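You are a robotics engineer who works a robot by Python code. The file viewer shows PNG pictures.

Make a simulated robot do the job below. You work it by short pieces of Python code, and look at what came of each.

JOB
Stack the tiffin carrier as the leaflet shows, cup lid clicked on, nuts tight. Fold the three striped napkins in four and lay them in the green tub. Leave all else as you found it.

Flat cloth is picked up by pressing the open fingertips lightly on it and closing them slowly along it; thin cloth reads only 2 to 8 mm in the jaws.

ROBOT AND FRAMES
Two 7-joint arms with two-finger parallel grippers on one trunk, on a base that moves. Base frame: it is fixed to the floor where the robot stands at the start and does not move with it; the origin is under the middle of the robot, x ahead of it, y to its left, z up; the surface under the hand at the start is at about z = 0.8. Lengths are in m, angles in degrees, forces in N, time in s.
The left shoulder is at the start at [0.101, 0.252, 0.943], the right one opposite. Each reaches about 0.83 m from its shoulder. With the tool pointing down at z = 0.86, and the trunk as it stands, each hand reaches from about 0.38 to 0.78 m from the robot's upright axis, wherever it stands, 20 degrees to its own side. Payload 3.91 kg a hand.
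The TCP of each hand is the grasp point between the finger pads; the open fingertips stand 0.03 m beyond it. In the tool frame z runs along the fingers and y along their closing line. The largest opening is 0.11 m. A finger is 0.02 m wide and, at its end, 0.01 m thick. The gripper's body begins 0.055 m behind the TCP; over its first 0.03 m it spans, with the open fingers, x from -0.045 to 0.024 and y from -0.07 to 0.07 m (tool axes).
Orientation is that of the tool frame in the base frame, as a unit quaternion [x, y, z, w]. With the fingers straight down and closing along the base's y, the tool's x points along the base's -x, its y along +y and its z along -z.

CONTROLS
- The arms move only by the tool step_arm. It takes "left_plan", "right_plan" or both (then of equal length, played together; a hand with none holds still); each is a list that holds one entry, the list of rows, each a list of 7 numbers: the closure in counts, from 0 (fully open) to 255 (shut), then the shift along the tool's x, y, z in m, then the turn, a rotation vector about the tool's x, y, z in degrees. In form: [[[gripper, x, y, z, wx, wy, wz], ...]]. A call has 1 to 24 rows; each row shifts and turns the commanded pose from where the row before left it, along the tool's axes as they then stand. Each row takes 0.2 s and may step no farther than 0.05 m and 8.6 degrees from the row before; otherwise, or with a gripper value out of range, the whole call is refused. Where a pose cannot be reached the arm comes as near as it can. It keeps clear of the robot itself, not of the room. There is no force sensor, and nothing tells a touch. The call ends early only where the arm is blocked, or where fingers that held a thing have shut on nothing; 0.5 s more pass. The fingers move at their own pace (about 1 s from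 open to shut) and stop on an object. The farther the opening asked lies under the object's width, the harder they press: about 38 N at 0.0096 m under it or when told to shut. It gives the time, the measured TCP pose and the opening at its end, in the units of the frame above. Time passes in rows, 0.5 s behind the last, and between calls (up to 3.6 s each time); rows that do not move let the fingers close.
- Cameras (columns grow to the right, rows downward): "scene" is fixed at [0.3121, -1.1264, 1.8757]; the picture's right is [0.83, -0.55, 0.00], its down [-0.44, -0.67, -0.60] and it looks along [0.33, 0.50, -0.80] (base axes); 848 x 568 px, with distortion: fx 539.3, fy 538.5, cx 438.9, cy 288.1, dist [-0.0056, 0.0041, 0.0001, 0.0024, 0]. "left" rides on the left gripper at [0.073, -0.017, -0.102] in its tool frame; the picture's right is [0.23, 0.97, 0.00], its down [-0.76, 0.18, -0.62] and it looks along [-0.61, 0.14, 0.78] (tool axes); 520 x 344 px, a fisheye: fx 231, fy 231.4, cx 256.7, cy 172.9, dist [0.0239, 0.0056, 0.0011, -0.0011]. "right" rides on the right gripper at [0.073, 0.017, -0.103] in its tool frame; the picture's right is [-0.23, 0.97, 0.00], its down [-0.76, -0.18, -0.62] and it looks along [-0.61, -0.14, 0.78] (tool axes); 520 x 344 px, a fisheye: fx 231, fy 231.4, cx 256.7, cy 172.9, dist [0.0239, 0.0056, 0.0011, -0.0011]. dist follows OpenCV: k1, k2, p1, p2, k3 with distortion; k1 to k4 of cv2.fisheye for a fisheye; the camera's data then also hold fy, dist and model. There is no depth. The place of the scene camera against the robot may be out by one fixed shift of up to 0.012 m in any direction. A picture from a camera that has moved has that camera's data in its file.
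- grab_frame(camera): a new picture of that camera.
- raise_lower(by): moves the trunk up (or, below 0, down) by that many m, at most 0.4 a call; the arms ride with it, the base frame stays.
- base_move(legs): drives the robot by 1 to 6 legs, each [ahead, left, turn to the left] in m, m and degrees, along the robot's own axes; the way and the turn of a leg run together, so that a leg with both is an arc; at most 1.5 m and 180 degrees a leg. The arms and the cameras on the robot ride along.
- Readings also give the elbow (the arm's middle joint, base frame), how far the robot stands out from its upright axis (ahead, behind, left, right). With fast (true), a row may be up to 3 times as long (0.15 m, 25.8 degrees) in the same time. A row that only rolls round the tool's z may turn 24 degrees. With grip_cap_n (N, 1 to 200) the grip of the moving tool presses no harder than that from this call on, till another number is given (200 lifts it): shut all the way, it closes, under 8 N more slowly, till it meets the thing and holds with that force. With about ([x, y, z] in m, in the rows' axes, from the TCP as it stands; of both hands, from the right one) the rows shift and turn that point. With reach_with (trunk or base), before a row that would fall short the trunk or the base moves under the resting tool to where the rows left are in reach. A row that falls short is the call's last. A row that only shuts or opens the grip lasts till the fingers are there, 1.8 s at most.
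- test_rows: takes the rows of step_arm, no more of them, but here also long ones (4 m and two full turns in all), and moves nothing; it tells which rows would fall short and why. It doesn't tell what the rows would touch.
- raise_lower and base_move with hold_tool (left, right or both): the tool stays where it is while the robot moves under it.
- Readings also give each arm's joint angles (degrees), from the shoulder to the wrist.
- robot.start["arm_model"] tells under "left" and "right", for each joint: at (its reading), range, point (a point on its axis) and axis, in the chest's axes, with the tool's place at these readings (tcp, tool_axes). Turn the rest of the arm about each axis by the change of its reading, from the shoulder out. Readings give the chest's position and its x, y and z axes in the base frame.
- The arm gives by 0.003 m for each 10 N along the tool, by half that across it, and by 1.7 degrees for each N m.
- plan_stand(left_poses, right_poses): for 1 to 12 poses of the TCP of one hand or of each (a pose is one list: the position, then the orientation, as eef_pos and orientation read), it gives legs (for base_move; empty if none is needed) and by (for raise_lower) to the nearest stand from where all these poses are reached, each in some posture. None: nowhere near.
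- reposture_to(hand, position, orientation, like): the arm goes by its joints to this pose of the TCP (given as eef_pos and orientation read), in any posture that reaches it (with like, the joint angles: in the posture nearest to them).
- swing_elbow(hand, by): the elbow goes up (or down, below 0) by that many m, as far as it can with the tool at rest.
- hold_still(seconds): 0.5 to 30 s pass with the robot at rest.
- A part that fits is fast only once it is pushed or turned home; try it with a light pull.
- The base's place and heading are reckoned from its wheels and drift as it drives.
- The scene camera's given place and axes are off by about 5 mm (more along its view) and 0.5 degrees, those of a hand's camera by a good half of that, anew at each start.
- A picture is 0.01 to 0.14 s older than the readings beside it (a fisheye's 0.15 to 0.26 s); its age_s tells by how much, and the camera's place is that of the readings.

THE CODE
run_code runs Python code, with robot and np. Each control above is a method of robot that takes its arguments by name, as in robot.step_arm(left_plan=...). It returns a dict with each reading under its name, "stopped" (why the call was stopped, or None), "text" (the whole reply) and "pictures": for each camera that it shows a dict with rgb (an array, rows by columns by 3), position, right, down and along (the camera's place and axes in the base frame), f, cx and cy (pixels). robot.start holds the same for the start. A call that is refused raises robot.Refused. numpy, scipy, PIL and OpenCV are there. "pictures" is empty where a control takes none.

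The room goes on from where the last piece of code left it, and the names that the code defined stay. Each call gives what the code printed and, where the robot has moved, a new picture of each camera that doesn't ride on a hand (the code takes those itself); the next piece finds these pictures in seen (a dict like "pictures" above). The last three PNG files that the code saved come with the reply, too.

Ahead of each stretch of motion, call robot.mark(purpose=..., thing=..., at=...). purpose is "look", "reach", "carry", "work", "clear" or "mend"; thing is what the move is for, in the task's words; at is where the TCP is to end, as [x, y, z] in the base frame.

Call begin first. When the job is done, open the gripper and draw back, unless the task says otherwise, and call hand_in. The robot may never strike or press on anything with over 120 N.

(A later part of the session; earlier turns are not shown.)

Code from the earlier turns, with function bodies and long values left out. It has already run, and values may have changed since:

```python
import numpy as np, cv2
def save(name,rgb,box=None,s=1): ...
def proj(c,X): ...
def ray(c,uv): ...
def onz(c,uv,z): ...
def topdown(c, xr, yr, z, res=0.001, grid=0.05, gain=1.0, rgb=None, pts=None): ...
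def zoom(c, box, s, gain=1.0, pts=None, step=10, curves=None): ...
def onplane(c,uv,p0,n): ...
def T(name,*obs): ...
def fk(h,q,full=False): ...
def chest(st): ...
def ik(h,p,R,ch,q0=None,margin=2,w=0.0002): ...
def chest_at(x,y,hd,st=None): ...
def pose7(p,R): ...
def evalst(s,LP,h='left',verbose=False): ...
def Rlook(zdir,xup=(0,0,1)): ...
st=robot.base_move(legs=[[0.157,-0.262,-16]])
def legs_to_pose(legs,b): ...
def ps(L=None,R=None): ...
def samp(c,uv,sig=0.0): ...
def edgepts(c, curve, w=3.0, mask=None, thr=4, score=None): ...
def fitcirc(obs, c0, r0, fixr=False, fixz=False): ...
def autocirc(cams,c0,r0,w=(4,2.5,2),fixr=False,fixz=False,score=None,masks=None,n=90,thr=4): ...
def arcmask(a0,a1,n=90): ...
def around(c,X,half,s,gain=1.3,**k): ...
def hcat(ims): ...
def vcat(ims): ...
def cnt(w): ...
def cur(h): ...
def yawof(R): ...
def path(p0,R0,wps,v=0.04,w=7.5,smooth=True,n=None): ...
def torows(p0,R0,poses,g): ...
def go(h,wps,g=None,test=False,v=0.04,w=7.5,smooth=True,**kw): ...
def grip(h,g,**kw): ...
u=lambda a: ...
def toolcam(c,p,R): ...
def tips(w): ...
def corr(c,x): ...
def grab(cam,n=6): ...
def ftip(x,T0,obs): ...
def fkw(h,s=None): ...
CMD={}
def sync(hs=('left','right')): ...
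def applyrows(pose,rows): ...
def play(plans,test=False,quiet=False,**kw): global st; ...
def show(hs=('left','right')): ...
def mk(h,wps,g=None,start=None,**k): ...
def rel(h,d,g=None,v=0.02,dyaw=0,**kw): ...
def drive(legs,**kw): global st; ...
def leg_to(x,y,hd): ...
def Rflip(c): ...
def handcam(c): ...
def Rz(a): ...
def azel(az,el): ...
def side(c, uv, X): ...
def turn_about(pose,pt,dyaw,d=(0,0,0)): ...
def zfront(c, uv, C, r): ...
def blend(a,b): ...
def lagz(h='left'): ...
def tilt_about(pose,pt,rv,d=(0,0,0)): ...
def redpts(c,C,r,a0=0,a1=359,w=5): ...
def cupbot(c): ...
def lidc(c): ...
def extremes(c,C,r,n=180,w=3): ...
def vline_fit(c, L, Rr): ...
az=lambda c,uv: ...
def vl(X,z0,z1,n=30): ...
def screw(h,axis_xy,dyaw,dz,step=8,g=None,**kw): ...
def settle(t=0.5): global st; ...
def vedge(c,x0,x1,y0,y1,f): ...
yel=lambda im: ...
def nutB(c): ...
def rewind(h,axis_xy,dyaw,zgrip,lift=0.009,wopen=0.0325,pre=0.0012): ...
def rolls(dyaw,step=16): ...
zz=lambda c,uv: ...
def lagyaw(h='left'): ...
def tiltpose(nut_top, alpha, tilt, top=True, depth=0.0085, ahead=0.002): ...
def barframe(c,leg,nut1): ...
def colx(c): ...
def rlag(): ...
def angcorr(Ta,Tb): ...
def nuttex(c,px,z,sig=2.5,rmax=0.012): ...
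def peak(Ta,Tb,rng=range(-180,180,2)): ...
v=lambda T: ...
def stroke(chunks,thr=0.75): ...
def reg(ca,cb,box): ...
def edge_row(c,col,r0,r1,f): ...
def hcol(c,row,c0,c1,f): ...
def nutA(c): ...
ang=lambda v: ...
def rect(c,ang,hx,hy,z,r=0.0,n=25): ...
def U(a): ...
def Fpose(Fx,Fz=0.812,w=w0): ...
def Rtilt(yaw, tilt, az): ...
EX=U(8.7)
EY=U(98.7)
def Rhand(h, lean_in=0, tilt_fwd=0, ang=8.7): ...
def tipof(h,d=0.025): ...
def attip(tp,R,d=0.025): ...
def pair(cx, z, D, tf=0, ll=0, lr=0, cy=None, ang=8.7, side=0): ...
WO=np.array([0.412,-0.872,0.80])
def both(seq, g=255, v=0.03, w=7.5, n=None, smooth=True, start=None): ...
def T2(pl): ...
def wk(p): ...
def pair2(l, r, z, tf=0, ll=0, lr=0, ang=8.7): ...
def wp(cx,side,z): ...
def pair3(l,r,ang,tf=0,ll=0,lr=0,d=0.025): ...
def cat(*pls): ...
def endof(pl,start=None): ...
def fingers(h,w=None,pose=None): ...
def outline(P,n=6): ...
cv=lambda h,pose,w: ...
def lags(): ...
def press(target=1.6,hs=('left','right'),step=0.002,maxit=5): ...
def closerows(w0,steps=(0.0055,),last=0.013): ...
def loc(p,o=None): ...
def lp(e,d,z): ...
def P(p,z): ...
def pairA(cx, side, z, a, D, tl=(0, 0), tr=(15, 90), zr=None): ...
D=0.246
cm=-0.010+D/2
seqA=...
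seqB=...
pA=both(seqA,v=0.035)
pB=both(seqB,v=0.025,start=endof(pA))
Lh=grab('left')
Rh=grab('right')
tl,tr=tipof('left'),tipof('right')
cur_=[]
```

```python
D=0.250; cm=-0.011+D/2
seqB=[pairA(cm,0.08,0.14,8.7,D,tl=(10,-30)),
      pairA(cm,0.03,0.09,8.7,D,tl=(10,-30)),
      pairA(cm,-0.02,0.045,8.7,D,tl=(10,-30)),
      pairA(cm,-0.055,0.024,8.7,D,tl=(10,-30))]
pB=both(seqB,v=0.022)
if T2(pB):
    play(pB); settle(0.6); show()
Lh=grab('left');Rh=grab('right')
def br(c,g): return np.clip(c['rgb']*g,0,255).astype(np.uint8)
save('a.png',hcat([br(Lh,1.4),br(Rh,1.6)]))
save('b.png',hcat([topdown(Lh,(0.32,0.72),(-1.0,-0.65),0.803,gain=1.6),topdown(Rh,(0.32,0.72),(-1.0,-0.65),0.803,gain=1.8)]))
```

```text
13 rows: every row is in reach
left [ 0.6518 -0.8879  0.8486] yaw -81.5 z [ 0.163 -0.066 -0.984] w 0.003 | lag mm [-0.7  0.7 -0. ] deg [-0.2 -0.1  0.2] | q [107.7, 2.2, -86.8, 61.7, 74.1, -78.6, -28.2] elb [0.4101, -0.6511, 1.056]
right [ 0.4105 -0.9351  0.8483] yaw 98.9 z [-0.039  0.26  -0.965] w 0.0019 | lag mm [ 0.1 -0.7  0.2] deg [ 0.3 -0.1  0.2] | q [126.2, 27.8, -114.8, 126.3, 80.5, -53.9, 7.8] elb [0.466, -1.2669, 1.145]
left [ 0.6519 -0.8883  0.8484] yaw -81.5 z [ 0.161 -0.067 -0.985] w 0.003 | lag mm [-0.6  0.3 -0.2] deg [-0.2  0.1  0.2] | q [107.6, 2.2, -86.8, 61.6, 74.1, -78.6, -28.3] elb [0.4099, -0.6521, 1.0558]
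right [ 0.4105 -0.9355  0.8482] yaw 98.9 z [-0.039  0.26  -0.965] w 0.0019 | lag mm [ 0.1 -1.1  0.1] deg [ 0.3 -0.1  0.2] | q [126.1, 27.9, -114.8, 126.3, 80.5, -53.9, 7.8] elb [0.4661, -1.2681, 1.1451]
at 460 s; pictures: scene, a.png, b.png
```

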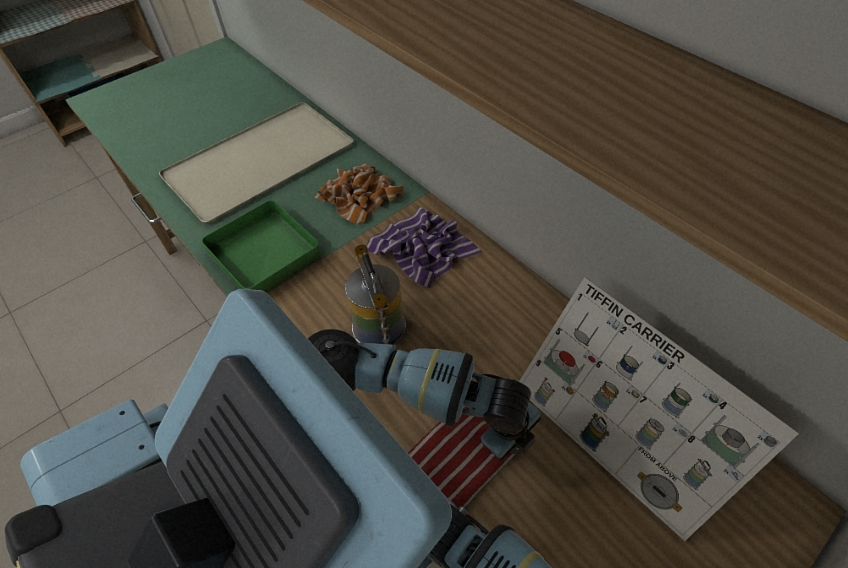

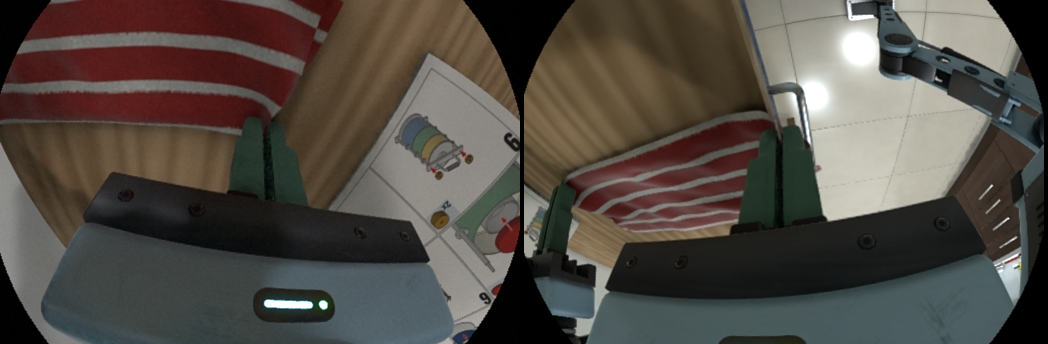

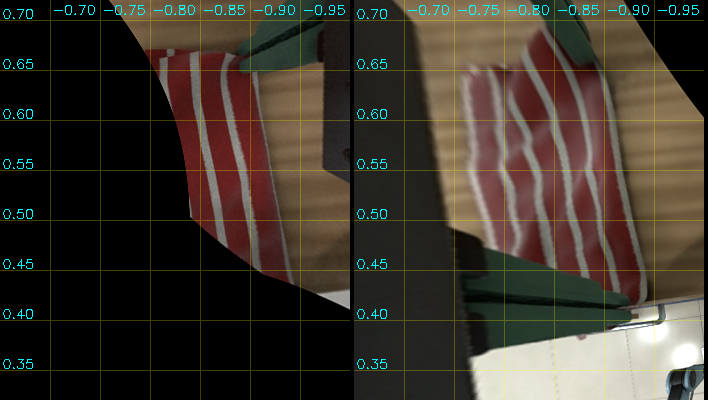

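```python
print(wk(onz(Rh,(294,168),0.795)))
Ls=attip(wp(-0.008,0.075,-0.005),Rhand('left',12,78))
Lpre=attip(wp(-0.07,0.085,0.01),Rhand('left',12,78))
print(ps([Ls,Lpre],[CMD['right']]))
save('a.png',zoom(Rh,(200,90,330,230),5,gain=1.5))
```

```text
[-0.0301  0.0101 -0.005 ]
[] 0.0 [ 0.045 -0.936  7.4  ] gap 0.377
None
at 460 s; pictures: scene, a.png
```

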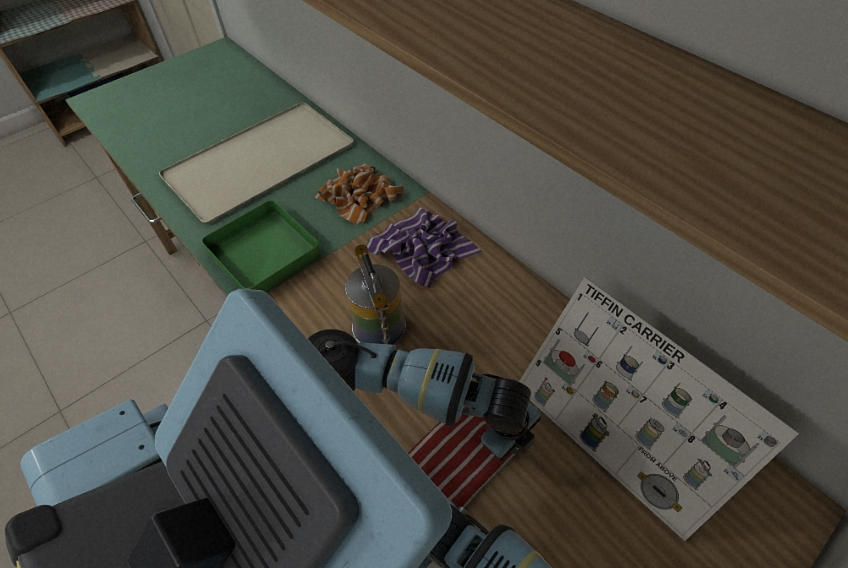

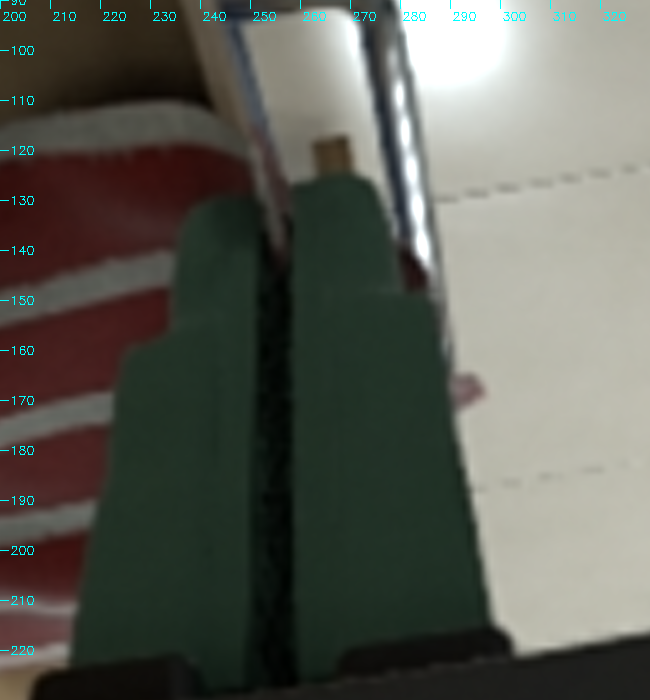

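```python
tL=tipof('left'); RL0=CMD['left'][1]
w1=attip(tL+[0,0,0.004]+0.004*EX,RL0)
w2=attip(tL+[0,0,0.05]+0.002*EX,RL0)
w3=attip(wp(0.12,0.06,0.13),Rhand('left',12,25))
w4=attip(wp(0.0,0.10,0.09),Rhand('left',14,50))
r1=mk('left',[w1],cnt(0.03),smooth=False,n=2)
e1=applyrows(CMD['left'],r1)
r2=mk('left',[w2,w3,w4],cnt(0.05),start=e1,v=0.04)
print(len(r1),len(r2))
for tf,li in ((78,12),(70,15),(65,20),(60,15)):
    Ls=attip(wp(-0.008,0.075,-0.005),Rhand('left',li,tf))
    Lpre=attip(wp(-0.065,0.09,0.015),Rhand('left',li,tf))
    rr=mk('left',[w2,w3,w4,Lpre,Ls],cnt(0.05),smooth=False,n=24)
    print(tf,li,T2({'left':rr}))
```

```text
2 12
24 rows: left hand would fall short: row 13, 14, 15, 16, 17, 18, 19, 20, 21 (row 13: joint 4 at its end (1 is at the shoulder); short by 0.013 m and 2.0 degrees; another posture of the arm reaches the last pose; with reach_with the robot looks for a place from which the rows are in reach)
78 12 False
24 rows: left hand would fall short: row 14, 15, 16, 17, 18, 19, 20, 21 (row 14: joint 4 at its end (1 is at the shoulder); short by 0.013 m and 2.0 degrees; another posture of the arm reaches the last pose; with reach_with the robot looks for a place from which the rows are in reach)
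70 15 False
24 rows: left hand would fall short: row 14, 15, 16, 17, 18, 19, 20, 21 (row 14: joint 4 at its end (1 is at the shoulder); short by 0.012 m and 2.0 degrees; another posture of the arm reaches the last pose; with reach_with the robot looks for a place from which the rows are in reach)
65 20 False
24 rows: left hand would fall short: row 14, 15, 16, 17, 18, 19, 20, 21 (row 14: joint 4 at its end (1 is at the shoulder); short by 0.011 m and 2.0 degrees; another posture of the arm reaches the last pose; with reach_with the robot looks for a place from which the rows are in reach)
60 15 False
at 460 s; pictures: scene
```

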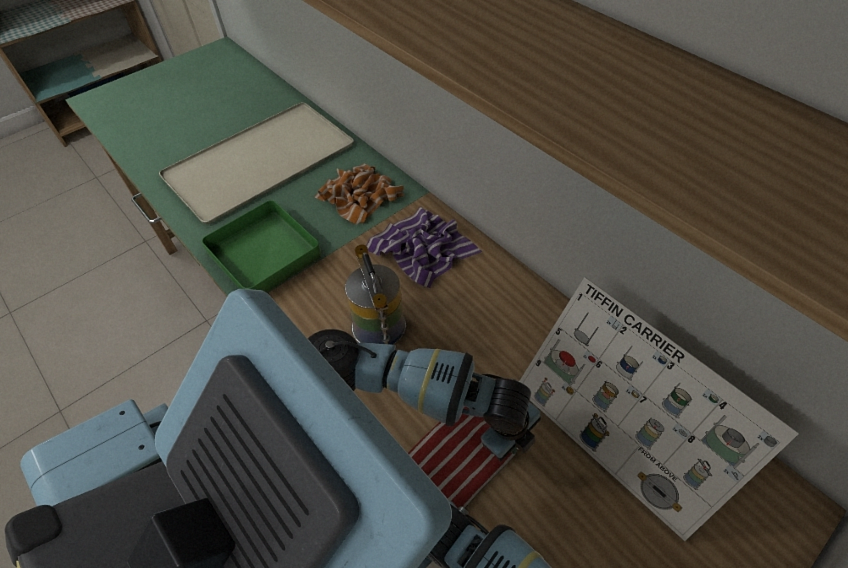

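```python
w3=attip(wp(0.135,0.09,0.10),Rhand('left',12,35))
r2=mk('left',[w2,w3],cnt(0.05),start=e1,v=0.04)
pl={'left':r1+r2}
robot.mark(purpose='clear',thing='red striped napkin, far end of its crease',at=list(map(float,w3[0])))
if T2(pl):
    play(pl); show(('left',))
    Lh0=grab('left')
    robot.mark(purpose='reach',thing='red striped napkin, the two free corners at the counter edge',at=list(map(float,Ls[0])))
    drive([[-0.14,0,0]],hold_tool='right'); settle(); show()
    print(st['robot x, y, heading'])
Lh=grab('left');Rh=grab('right')
save('a.png',hcat([br(Lh0,1.4),br(Lh,1.4)]))
save('b.png',br(Rh,1.5))
```

```text
10 rows: every row is in reach
left [ 0.516  -0.7591  0.92  ] yaw -88.4 z [ 0.585 -0.126 -0.801] w 0.0502 | lag mm [-1.2  0.5 -0. ] deg [-0.3  0.  -0.1] | q [110.0, 43.0, -89.5, 128.9, 47.3, -76.0, -2.0] elb [0.3161, -0.4401, 1.0769]
left [ 0.516  -0.7591  0.92  ] yaw -88.4 z [ 0.585 -0.126 -0.801] w 0.0502 | lag mm [-1.2  0.5 -0. ] deg [-0.3  0.  -0.1] | q [110.0, 43.0, -89.5, 128.9, 47.3, -76.0, -2.0] elb [0.3161, -0.4401, 1.0769]
[-0.09, -0.9516, 7.3] None
left [ 0.3793 -0.7785  0.9204] yaw -88.5 z [ 0.584 -0.128 -0.801] w 0.0502 | lag mm [0.  0.1 0.1] deg [ 0.  -0.  -0.2] | q [110.1, 42.7, -89.5, 128.8, 47.5, -76.1, -2.0] elb [0.1799, -0.4589, 1.078]
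right [ 0.4123 -0.936   0.8482] yaw 98.7 z [-0.041  0.257 -0.966] w 0.0019 | lag mm [0.  0.  0.1] deg [0. 0. 0.] | q [122.9, 24.3, -110.4, 97.0, 98.0, -57.0, -22.4] elb [0.3348, -1.265, 1.13]
[-0.09, -0.9516, 7.3]
at 467 s; pictures: scene, a.png, b.png
```

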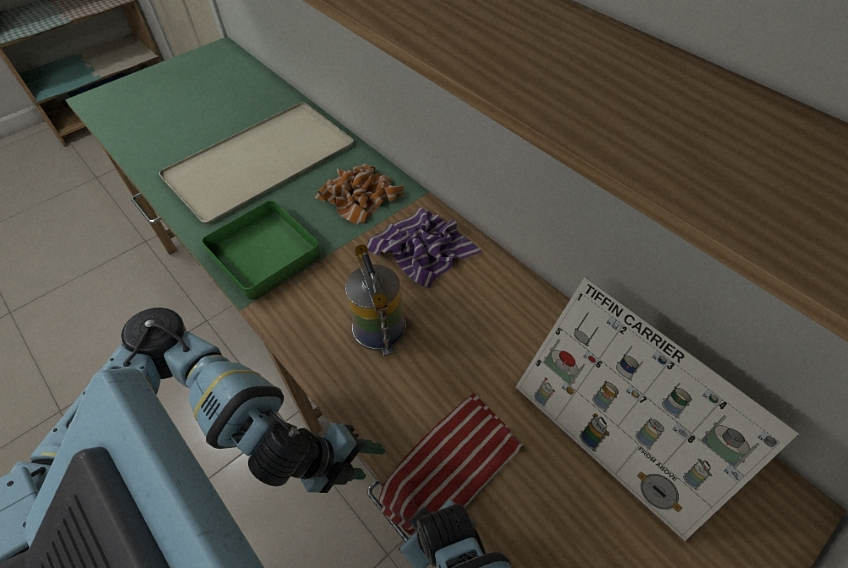

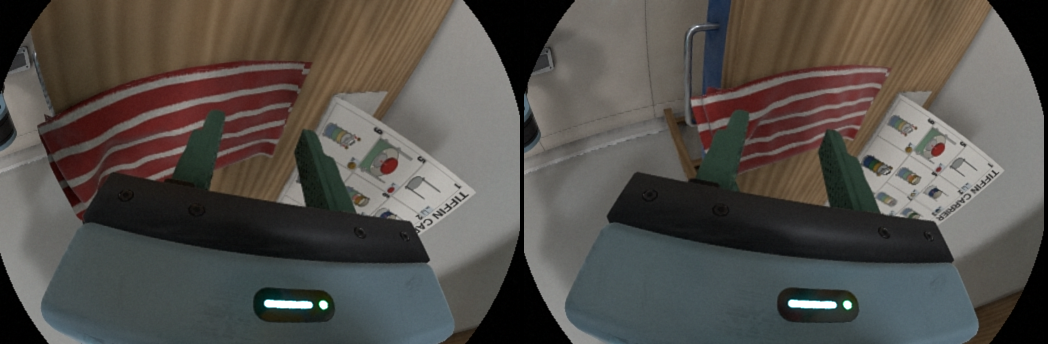

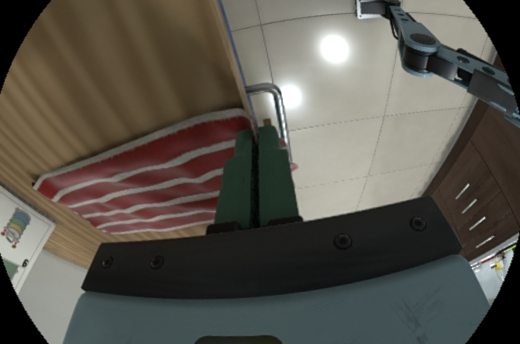

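```python
Sh=grab('scene')
save('a.png',hcat([zoom(Lh,(150,70,250,190),5,gain=1.6),zoom(Lh0,(25,100,125,220),5,gain=1.6)]))
save('b.png',zoom(Sh,(350,380,540,550),5,gain=1.5))
```

```text
at 467 s; pictures: a.png, b.png
```

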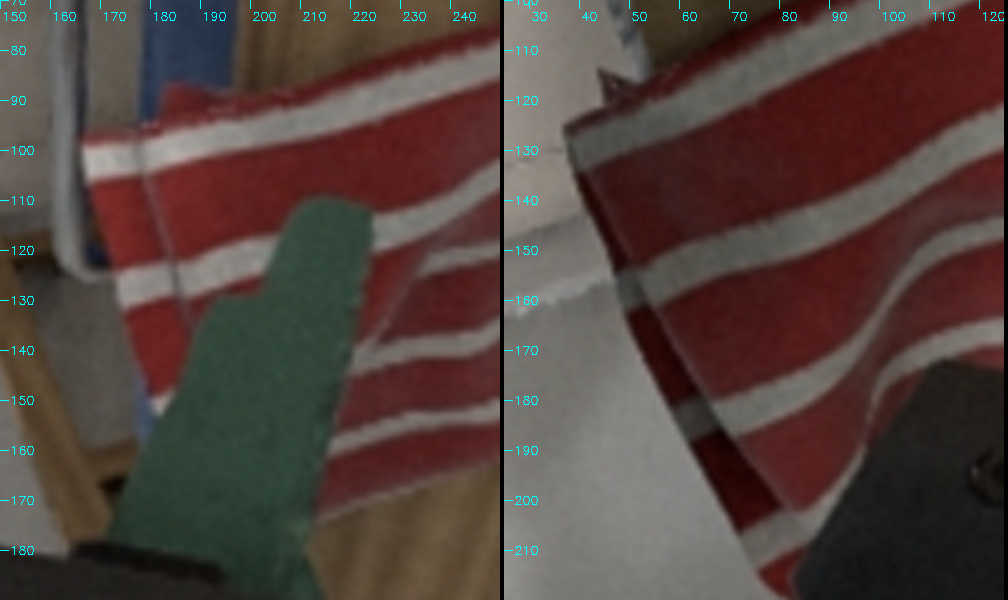

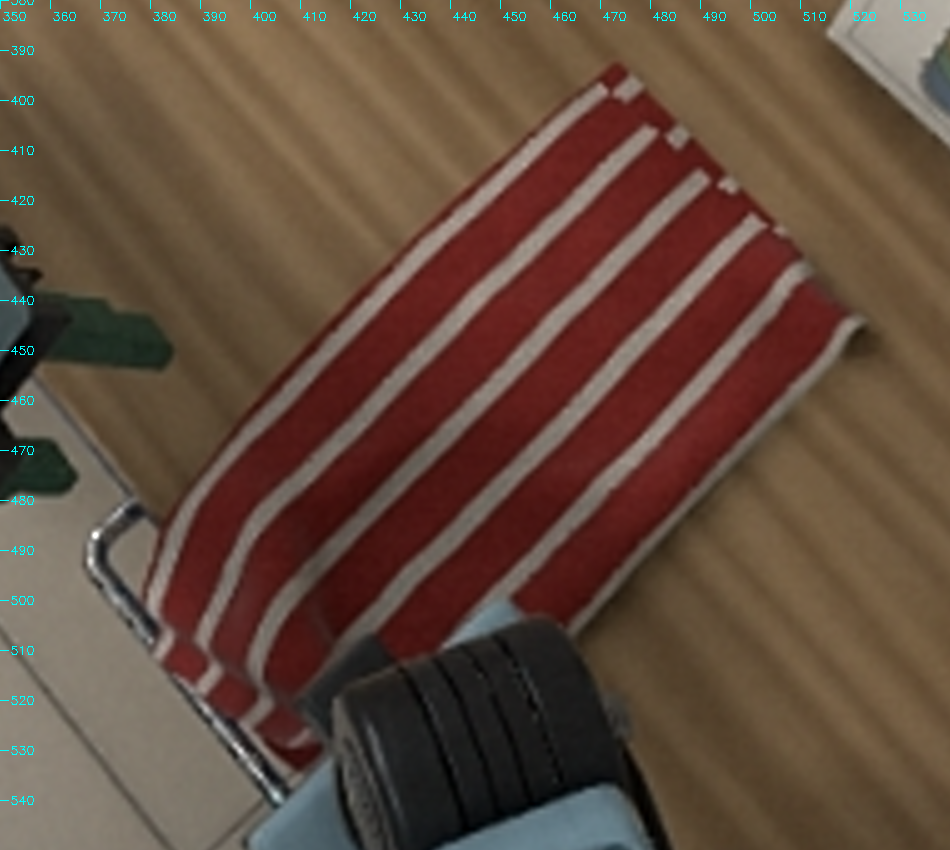

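```python
C1=T('top corner',(Lh,(166.3,96.5)),(Lh0,(37,125.5))); print(wk(C1))
C2=T('bottom corner',(Lh,(183.5,87)),(Lh0,(44,114))); print(wk(C2))
C3=T('stripe2 end',(Lh,(173.5,128)),(Lh0,(48.5,158.5))); print(wk(C3))
C4=T('stripe2 kink',(Lh,(185,126.5)),(Lh0,(52,157))); print(wk(C4))
C5=T('stripe3 end',(Lh,(180.5,151.5)),(Lh0,(61,185))); print(wk(C5))
C6=T('far left',(Lh,(364.5,68)),(Lh0,(312,62.5))); print(wk(C6))
print(proj(Rh,C1),proj(Rh,C2),proj(Rh,C3),proj(Sh,C1),proj(Sh,C2),proj(Sh,C3))
for uv in ((196.5,75),(199,40),(205,5)): print(wk(onz(Lh,uv,0.80)))
edge=np.array([wp(0,s,0) for s in np.linspace(-0.1,0.25,36)])
save('a.png',zoom(Lh,(130,0,400,200),3,gain=1.6,curves=[edge]))
```

```text
top corner [ 0.3728 -0.8289  0.772 ] [array([-0.3, -2.5]), array([0.6, 2.7])]
[-0.0322  0.0485 -0.028 ]
bottom corner [ 0.3859 -0.8112  0.7827] [array([-0.3, -3.2]), array([0.7, 3.6])]
[-0.0166  0.064  -0.0173]
stripe2 end [ 0.3788 -0.8575  0.7912] [array([-0.5, -2.7]), array([0.7, 2.9])]
[-0.0307  0.0194 -0.0088]
stripe2 kink [ 0.3863 -0.8463  0.8032] [array([-0.6, -3.4]), array([0.9, 3.8])]
[-0.0215  0.0293  0.0032]
stripe3 end [ 0.3852 -0.882   0.8062] [array([-0.4, -1.7]), array([0.5, 1.8])]
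[-0.028  -0.0058  0.0062]
far left [ 0.6892 -0.751   0.7883] [array([ 0.1, -1.3]), array([-0.1,  1.7])]
[ 0.2923  0.0777 -0.0117]
[297.40622177 171.82926829] [286.31125308 189.78168991] [296.68728669 170.45780544] [381.00485    513.48464385] [381.81722327 500.29067002] [390.33208331 522.14429817]
[-0.0099  0.0823  0.    ]
[-0.0105  0.1169  0.    ]
[-0.009   0.1475  0.    ]
at 467 s; pictures: a.png
```

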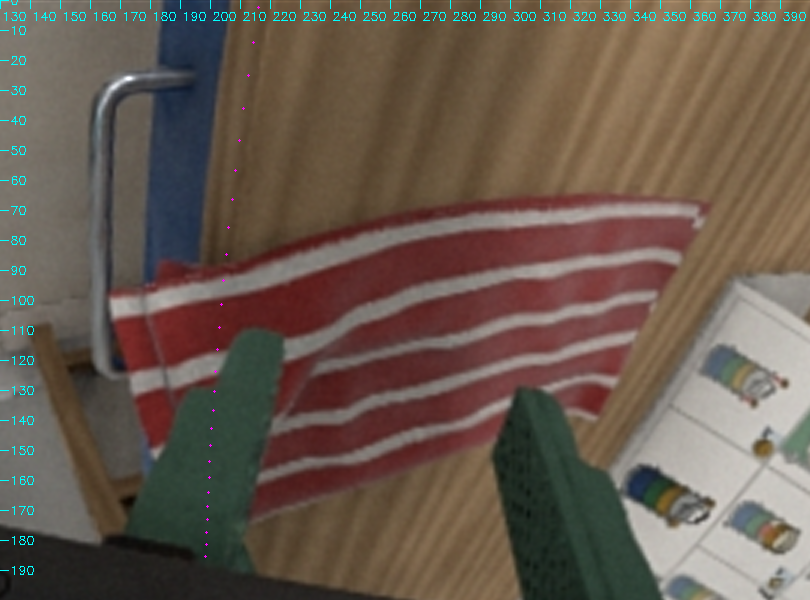

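```python
print(wk(T('top corner',(Lh,(166.3,96.5)),(Sh,(382,513)))))
print(wk(T('handle',(Lh,(166,30)),(Sh,(369.5,487)))))
RLs=Rhand('left',12,82)
tR=tipof('right'); RR=CMD['right'][1]
sq=[{'left':attip(wp(-0.06,0.075,0.05),Rhand('left',12,62)),'right':attip(tR-0.006*EX,RR)},
    {'left':attip(wp(-0.07,0.062,0.0),RLs),'right':attip(tR-0.011*EX+0.002*EY,RR)}]
pl=both(sq,g={'left':cnt(0.085),'right':255},v=0.03)
if T2(pl):
    play(pl); settle(); show()
Lh=grab('left');Rh=grab('right');Sh=grab('scene')
save('a.png',hcat([br(Lh,1.5),br(Rh,1.5)]))
save('b.png',zoom(Lh,(170,50,350,200),5,gain=1.6,curves=[edge]))
```

```text
top corner [ 0.3738 -0.8303  0.7746] [array([ 1. , -0.3]), array([-0.4,  0.5])]
[-0.0315  0.047  -0.0254]
handle [ 0.3754 -0.7658  0.7454] [array([ 5.2, -1.2]), array([-1.6,  2.3])]
[-0.0201  0.1105 -0.0546]
9 rows: every row is in reach
left [ 0.3082 -0.8196  0.8031] yaw -93.6 z [ 0.989 -0.065 -0.135] w 0.0851 | lag mm [-0.5  0.2 -0.3] deg [ 0.1 -0.1 -0.4] | q [83.8, 30.2, -118.9, 123.7, -43.1, -96.1, 18.0] elb [0.164, -0.5199, 0.9333]
right [ 0.4017 -0.9352  0.8485] yaw 98.7 z [-0.041  0.257 -0.966] w 0.0019 | lag mm [0.6 0.5 0.3] deg [ 0. -0.  0.] | q [123.1, 24.6, -110.6, 99.4, 96.8, -56.7, -20.1] elb [0.334, -1.2671, 1.1309]
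left [ 0.3085 -0.8199  0.8035] yaw -93.5 z [ 0.989 -0.063 -0.137] w 0.0851 | lag mm [-0.2 -0.1  0.1] deg [ 0.2  0.  -0.3] | q [83.9, 30.2, -118.8, 123.8, -42.9, -96.1, 17.9] elb [0.1639, -0.52, 0.934]
right [ 0.4017 -0.9353  0.8484] yaw 98.7 z [-0.041  0.257 -0.966] w 0.0019 | lag mm [0.6 0.4 0.2] deg [ 0. -0.  0.] | q [123.1, 24.6, -110.6, 99.3, 96.8, -56.7, -20.1] elb [0.334, -1.2671, 1.1309]
at 470 s; pictures: scene, a.png, b.png
```

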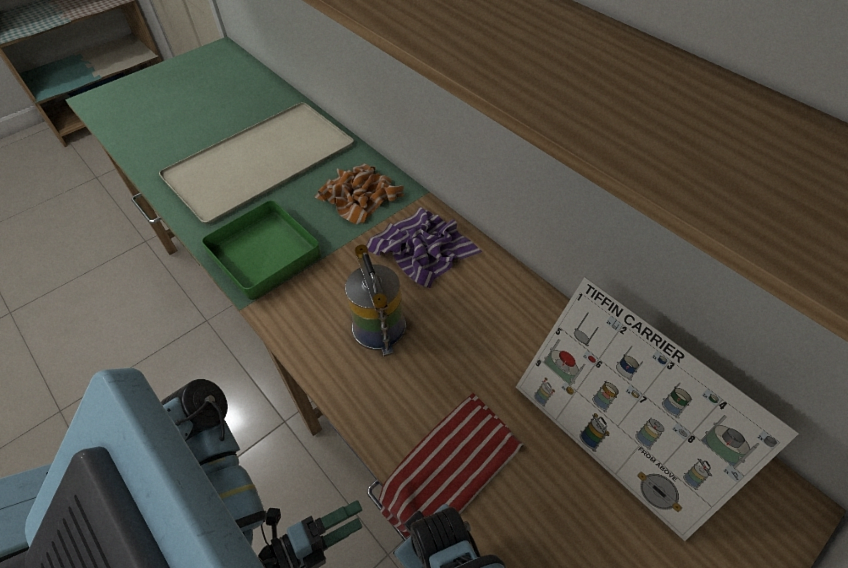

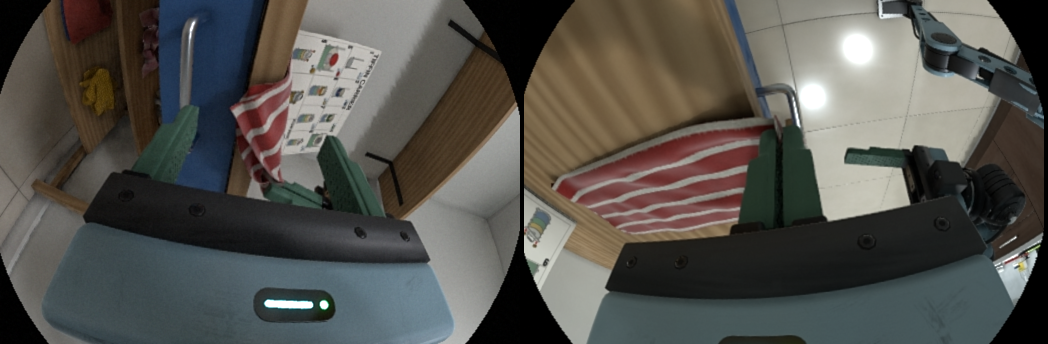

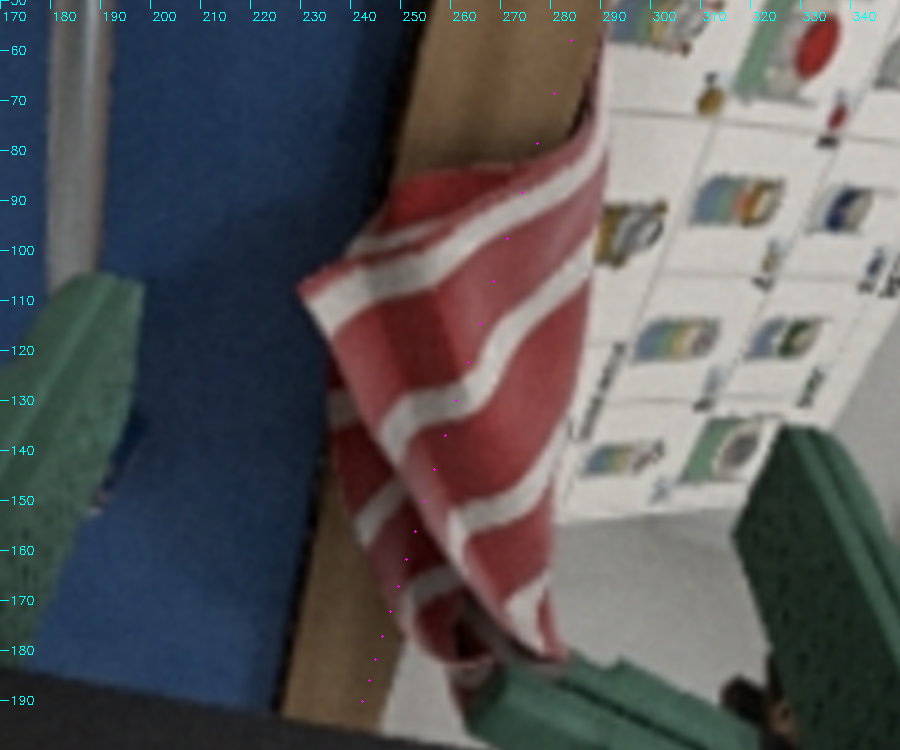

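```python
def onside(c,uv,s):
    o=np.array(c['position']); d=ray(c,uv)
    d=d[1] if isinstance(d,tuple) else d
    t=(s-(o-WO)@EY)/(d@EY); return o+t*d
def oncx(c,uv,s):
    o=np.array(c['position']); d=ray(c,uv)
    d=d[1] if isinstance(d,tuple) else d
    t=(s-(o-WO)@EX)/(d@EX); return o+t*d
print('cam',wk(np.array(Lh['position'])))
for nm,uv in (('topc',(229.5,107.5)),('botc',(248,86)),('bot s1',(241,99)),('bot s2',(236,131)),('bot s3',(242,157)),('bot s4',(250,172)),('top s1',(234,113)),('top s2',(248,141)),('top s3',(260,160))):
    print(nm,[wk(oncx(Lh,uv,c)).round(3).tolist() for c in (-0.005,-0.015,-0.025,-0.035)])
for uv in ((290,50),(252,60)): print('edge',wk(oncx(Lh,uv,0)))
save('a.png',zoom(Sh,(360,470,430,545),10,gain=1.5))
```

```text
cam [-0.1827  0.1589 -0.0035]
topc [[-0.005, 0.03, -0.035], [-0.015, 0.037, -0.033], [-0.025, 0.044, -0.032], [-0.035, 0.052, -0.03]]
botc [[-0.005, 0.058, -0.022], [-0.015, 0.063, -0.021], [-0.025, 0.069, -0.02], [-0.035, 0.075, -0.019]]
bot s1 [[-0.005, 0.042, -0.026], [-0.015, 0.049, -0.025], [-0.025, 0.056, -0.024], [-0.035, 0.062, -0.022]]
bot s2 [[-0.005, 0.003, -0.024], [-0.015, 0.012, -0.023], [-0.025, 0.021, -0.022], [-0.035, 0.03, -0.021]]
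bot s3 [[-0.005, -0.031, -0.012], [-0.015, -0.021, -0.011], [-0.025, -0.01, -0.011], [-0.035, 0.001, -0.01]]
bot s4 [[-0.005, -0.052, 0.002], [-0.015, -0.04, 0.002], [-0.025, -0.029, 0.002], [-0.035, -0.017, 0.001]]
top s1 [[-0.005, 0.025, -0.03], [-0.015, 0.032, -0.028], [-0.025, 0.04, -0.027], [-0.035, 0.047, -0.025]]
top s2 [[-0.005, -0.005, -0.01], [-0.015, 0.004, -0.009], [-0.025, 0.013, -0.009], [-0.035, 0.022, -0.009]]
top s3 [[-0.005, -0.028, 0.009], [-0.015, -0.017, 0.008], [-0.025, -0.007, 0.007], [-0.035, 0.004, 0.007]]
edge [0.     0.0982 0.0025]
edge [-0.      0.0802 -0.0248]
at 470 s; pictures: a.png
```

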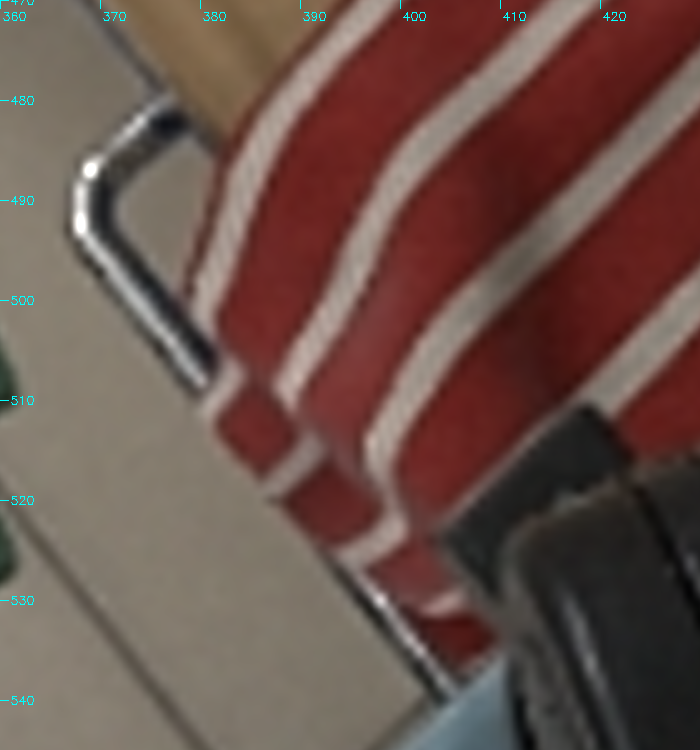

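```python
print(wk(T('handle',(Lh,(190,22)),(Sh,(369,489)))))
print([wk(oncx(Lh,(190.5,70),c)).round(3).tolist() for c in (-0.01,-0.02,-0.03)])
RLs=Rhand('left',12,88)
tgt=attip(wp(-0.010,0.049,-0.002),RLs)
def fin(pose,w):
    p,R=pose; out=[]
    for s in (-1,1):
        c=[p+R.apply([x,s*(w/2+t),z]) for x,t,z in ((0.01,0,0),(0.01,0,0.03),(-0.01,0,0.03),(-0.01,0,0),(0.01,0,0))]
        c=np.array(c); out.append(np.concatenate([np.linspace(c[i],c[i+1],12) for i in range(4)]))
    return out
for c in fin(tgt,0.07): print(wk(c[12]),wk(c[24]))
save('a.png',zoom(Lh,(170,50,350,200),5,gain=1.6,curves=fin(tgt,0.07)+fin(cur('left'),0.085)))
```

```text
handle [ 0.3775 -0.7649  0.7273] [array([ 2.8, -4.6]), array([0.5, 2. ])]
[-0.0179  0.1111 -0.0727]
[[-0.01, 0.062, -0.074], [-0.02, 0.068, -0.07], [-0.03, 0.073, -0.066]]
[-0.0043  0.0577 -0.0372] [-0.0084  0.0382 -0.0371]
[-0.0018  0.0577  0.0327] [-0.006   0.0382  0.0329]
at 470 s; pictures: a.png
```

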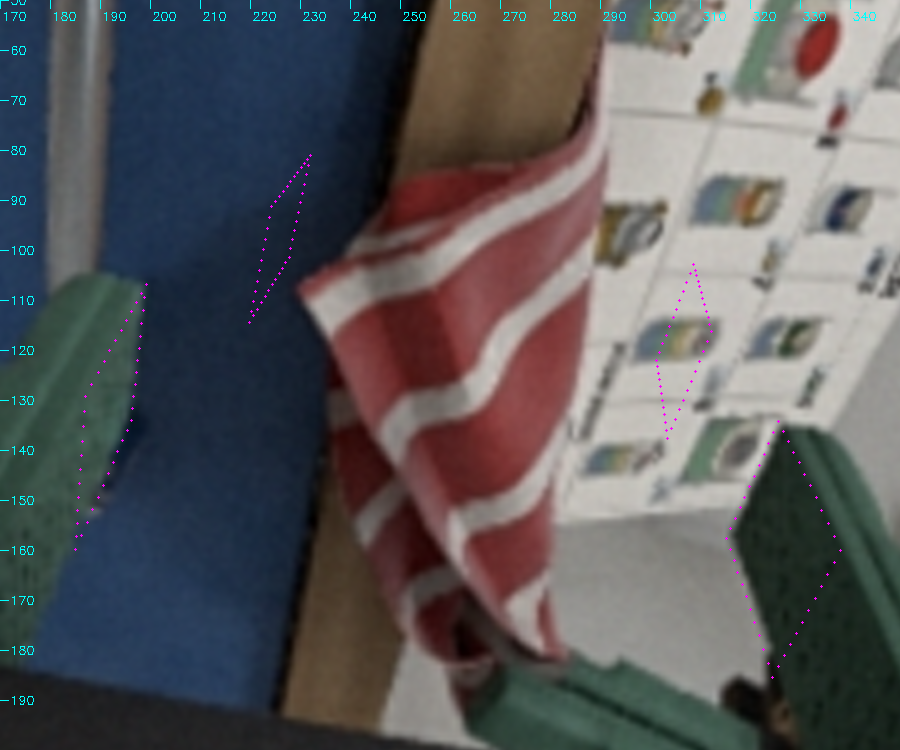

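```python
RLs=Rhand('left',8,88)
tgt=attip(wp(-0.0095,0.049,-0.0025),RLs)
pre=attip(wp(-0.04,0.053,-0.003),RLs)
robot.mark(purpose='reach',thing='red striped napkin, the two free corners at the counter edge',at=list(map(float,tgt[0])))
rows=mk('left',[pre,tgt],cnt(0.072),v=0.018)
print(T2({'left':rows}))
play({'left':rows}); settle(); show(('left',))
Lh=grab('left');Rh=grab('right');Sh=grab('scene')
save('a.png',zoom(Lh,(170,50,350,200),5,gain=1.6,curves=[edge]))
save('b.png',hcat([zoom(Sh,(340,460,430,550),6,gain=1.5),zoom(Rh,(240,110,330,200),6,gain=1.5)]))
```

```text
6 rows: every row is in reach
True
left [ 0.37   -0.825   0.7979] yaw -89.3 z [ 0.999  0.012 -0.032] w 0.0722 | lag mm [-0.2  0.3 -0.5] deg [ 0.1 -0.1 -0. ] | q [85.3, 24.9, -115.8, 111.0, -41.9, -94.6, 21.3] elb [0.1839, -0.547, 0.9341]
left [ 0.3703 -0.8249  0.7981] yaw -89.3 z [ 0.999  0.012 -0.032] w 0.0722 | lag mm [ 0.1  0.4 -0.3] deg [ 0.1 -0.1 -0. ] | q [85.3, 24.9, -115.7, 111.0, -41.9, -94.6, 21.2] elb [0.1839, -0.547, 0.9341]
at 472 s; pictures: scene, a.png, b.png
```

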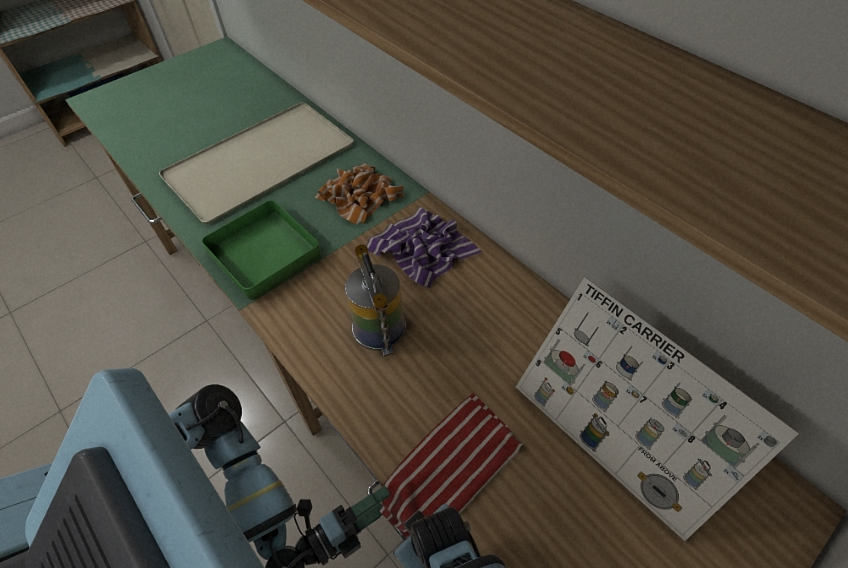

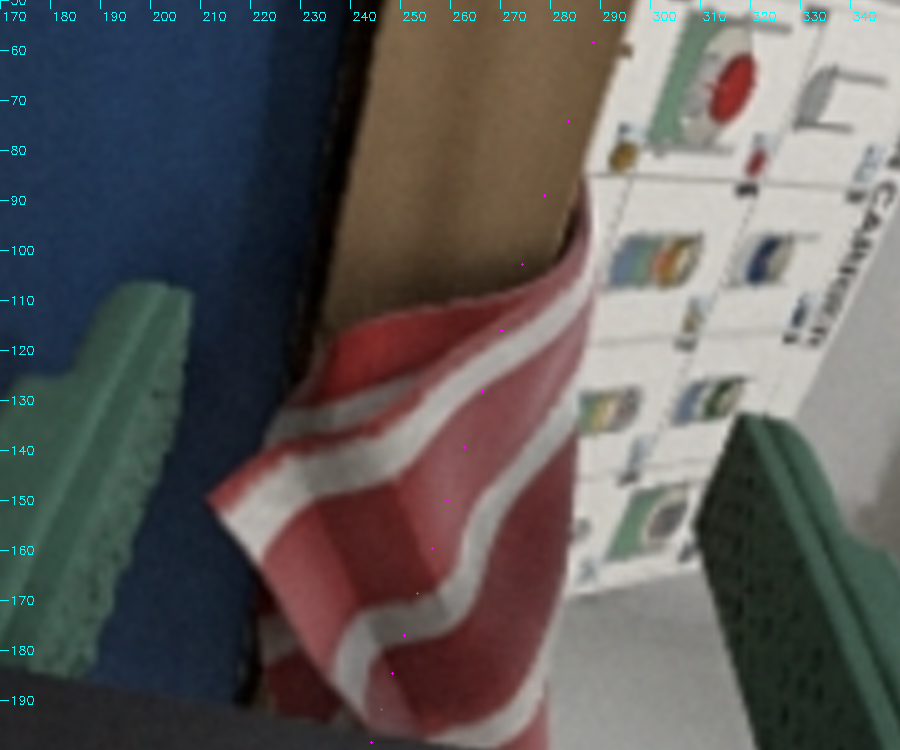

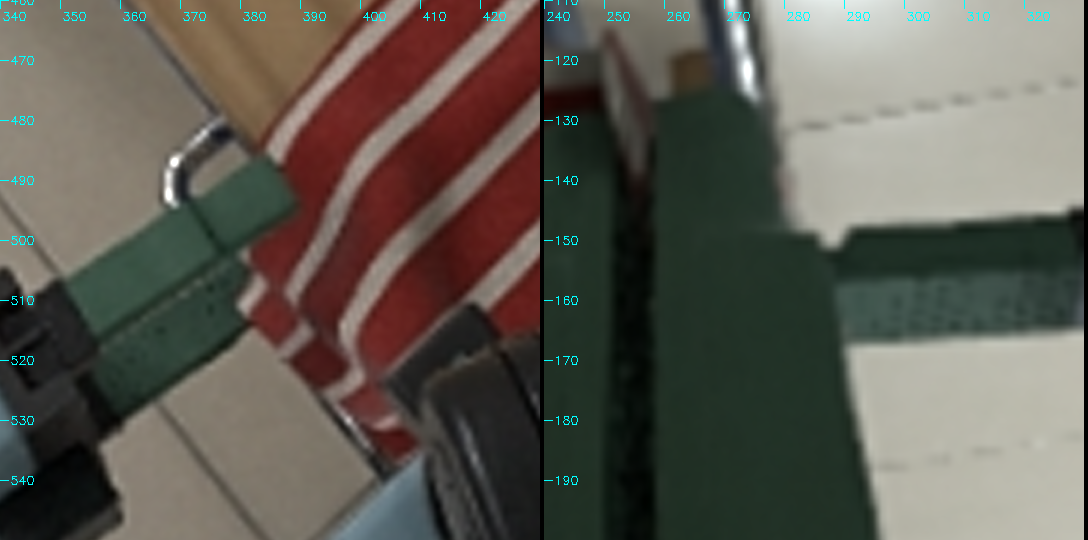

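```python
robot.mark(purpose='work',thing='red striped napkin, pinch the two free corners',at=list(map(float,tgt[0]+[0,0,0.007])))
t2=attip(wp(-0.0095,0.049,0.003),RLs)
rows=mk('left',[t2],255,smooth=False,n=4)
for r,w in zip(rows,(0.062,0.05,0.038,0.026)): r[0]=cnt(w)
play({'left':rows}); settle(); show(('left',))
Lh=grab('left');Sh=grab('scene')
save('a.png',zoom(Lh,(170,50,350,200),5,gain=1.6))
```

```text
left [ 0.37   -0.8251  0.8034] yaw -89.4 z [ 0.999  0.01  -0.034] w 0.0258 | lag mm [-0.2  0.2 -0.5] deg [ 0.1 -0.  -0.1] | q [85.6, 25.2, -115.4, 111.9, -41.6, -94.7, 20.6] elb [0.184, -0.5449, 0.9358]
left [ 0.3701 -0.825   0.8032] yaw -89.4 z [ 0.999  0.01  -0.034] w 0.0258 | lag mm [-0.1  0.3 -0.7] deg [ 0.1 -0.  -0.1] | q [85.6, 25.2, -115.4, 111.9, -41.6, -94.7, 20.6] elb [0.184, -0.5449, 0.9358]
at 473 s; pictures: scene, a.png
```

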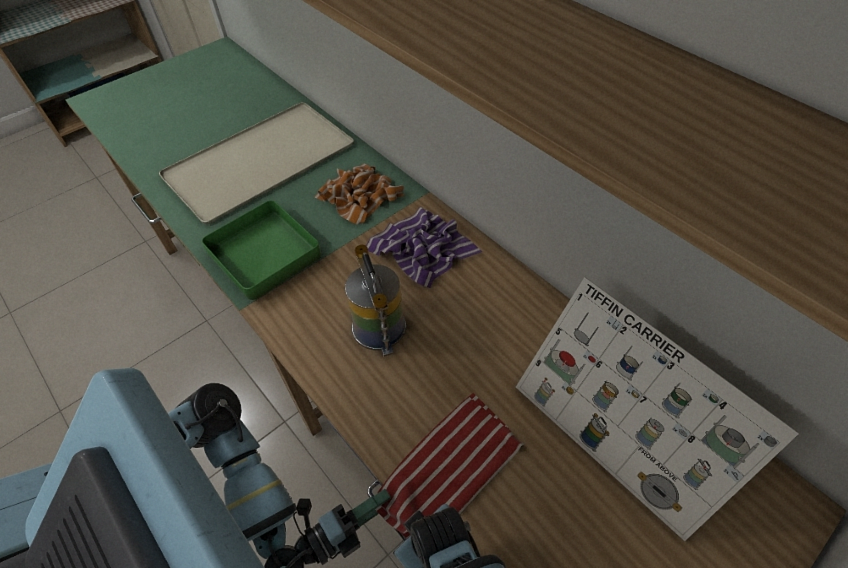

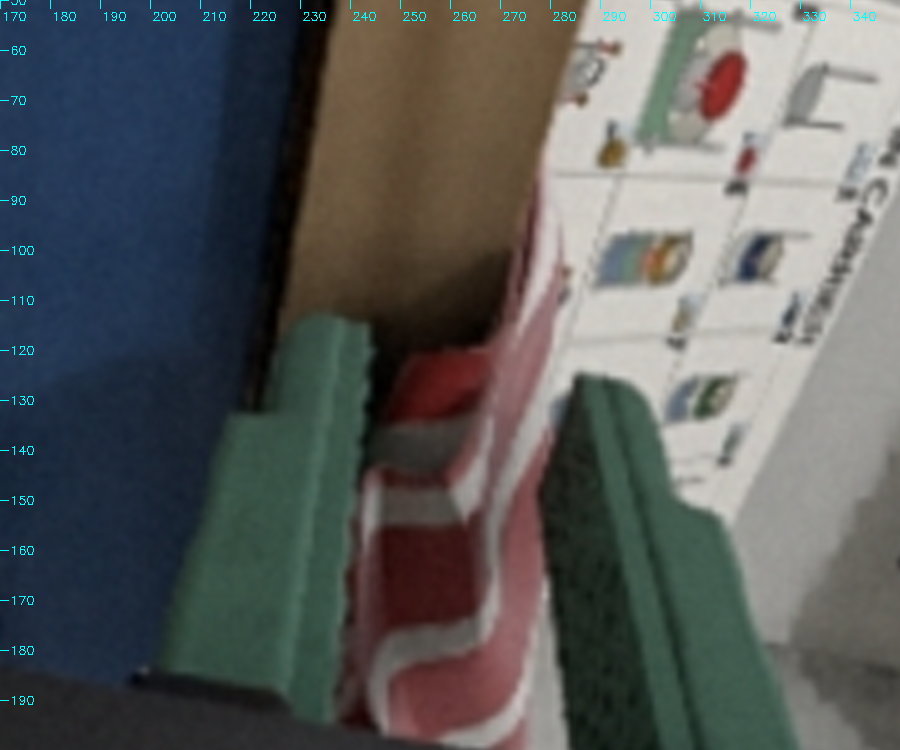

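```python
t3=attip(wp(-0.0155,0.049,0.007),RLs)
rows=mk('left',[t3],255,smooth=False,n=3)
for r,w in zip(rows,(0.018,0.0,0.0)): r[0]=cnt(w) if w else 255
play({'left':rows}); settle(); show(('left',))
Lh=grab('left');Sh=grab('scene');Rh=grab('right')
save('a.png',zoom(Lh,(170,50,350,200),5,gain=1.6))
save('b.png',zoom(Sh,(340,380,540,560),5,gain=1.5))
print(wk(tipof('left')),wk(tipof('right')))
```

```text
left [ 0.3638 -0.8261  0.808 ] yaw -89.4 z [ 0.999  0.01  -0.034] w 0.0027 | lag mm [-0.5  0.1  0.1] deg [ 0.1 -0.  -0.1] | q [85.5, 25.5, -115.3, 113.5, -41.9, -95.7, 19.6] elb [0.183, -0.544, 0.935]
left [ 0.3639 -0.826   0.8079] yaw -89.4 z [ 0.999  0.01  -0.034] w 0.0027 | lag mm [-0.4  0.2  0. ] deg [ 0.1 -0.  -0.1] | q [85.5, 25.4, -115.3, 113.4, -41.9, -95.7, 19.7] elb [0.183, -0.544, 0.935]
[-0.0159  0.0492  0.007 ] [-0.0198 -0.0545  0.0243]
at 475 s; pictures: scene, a.png, b.png
```

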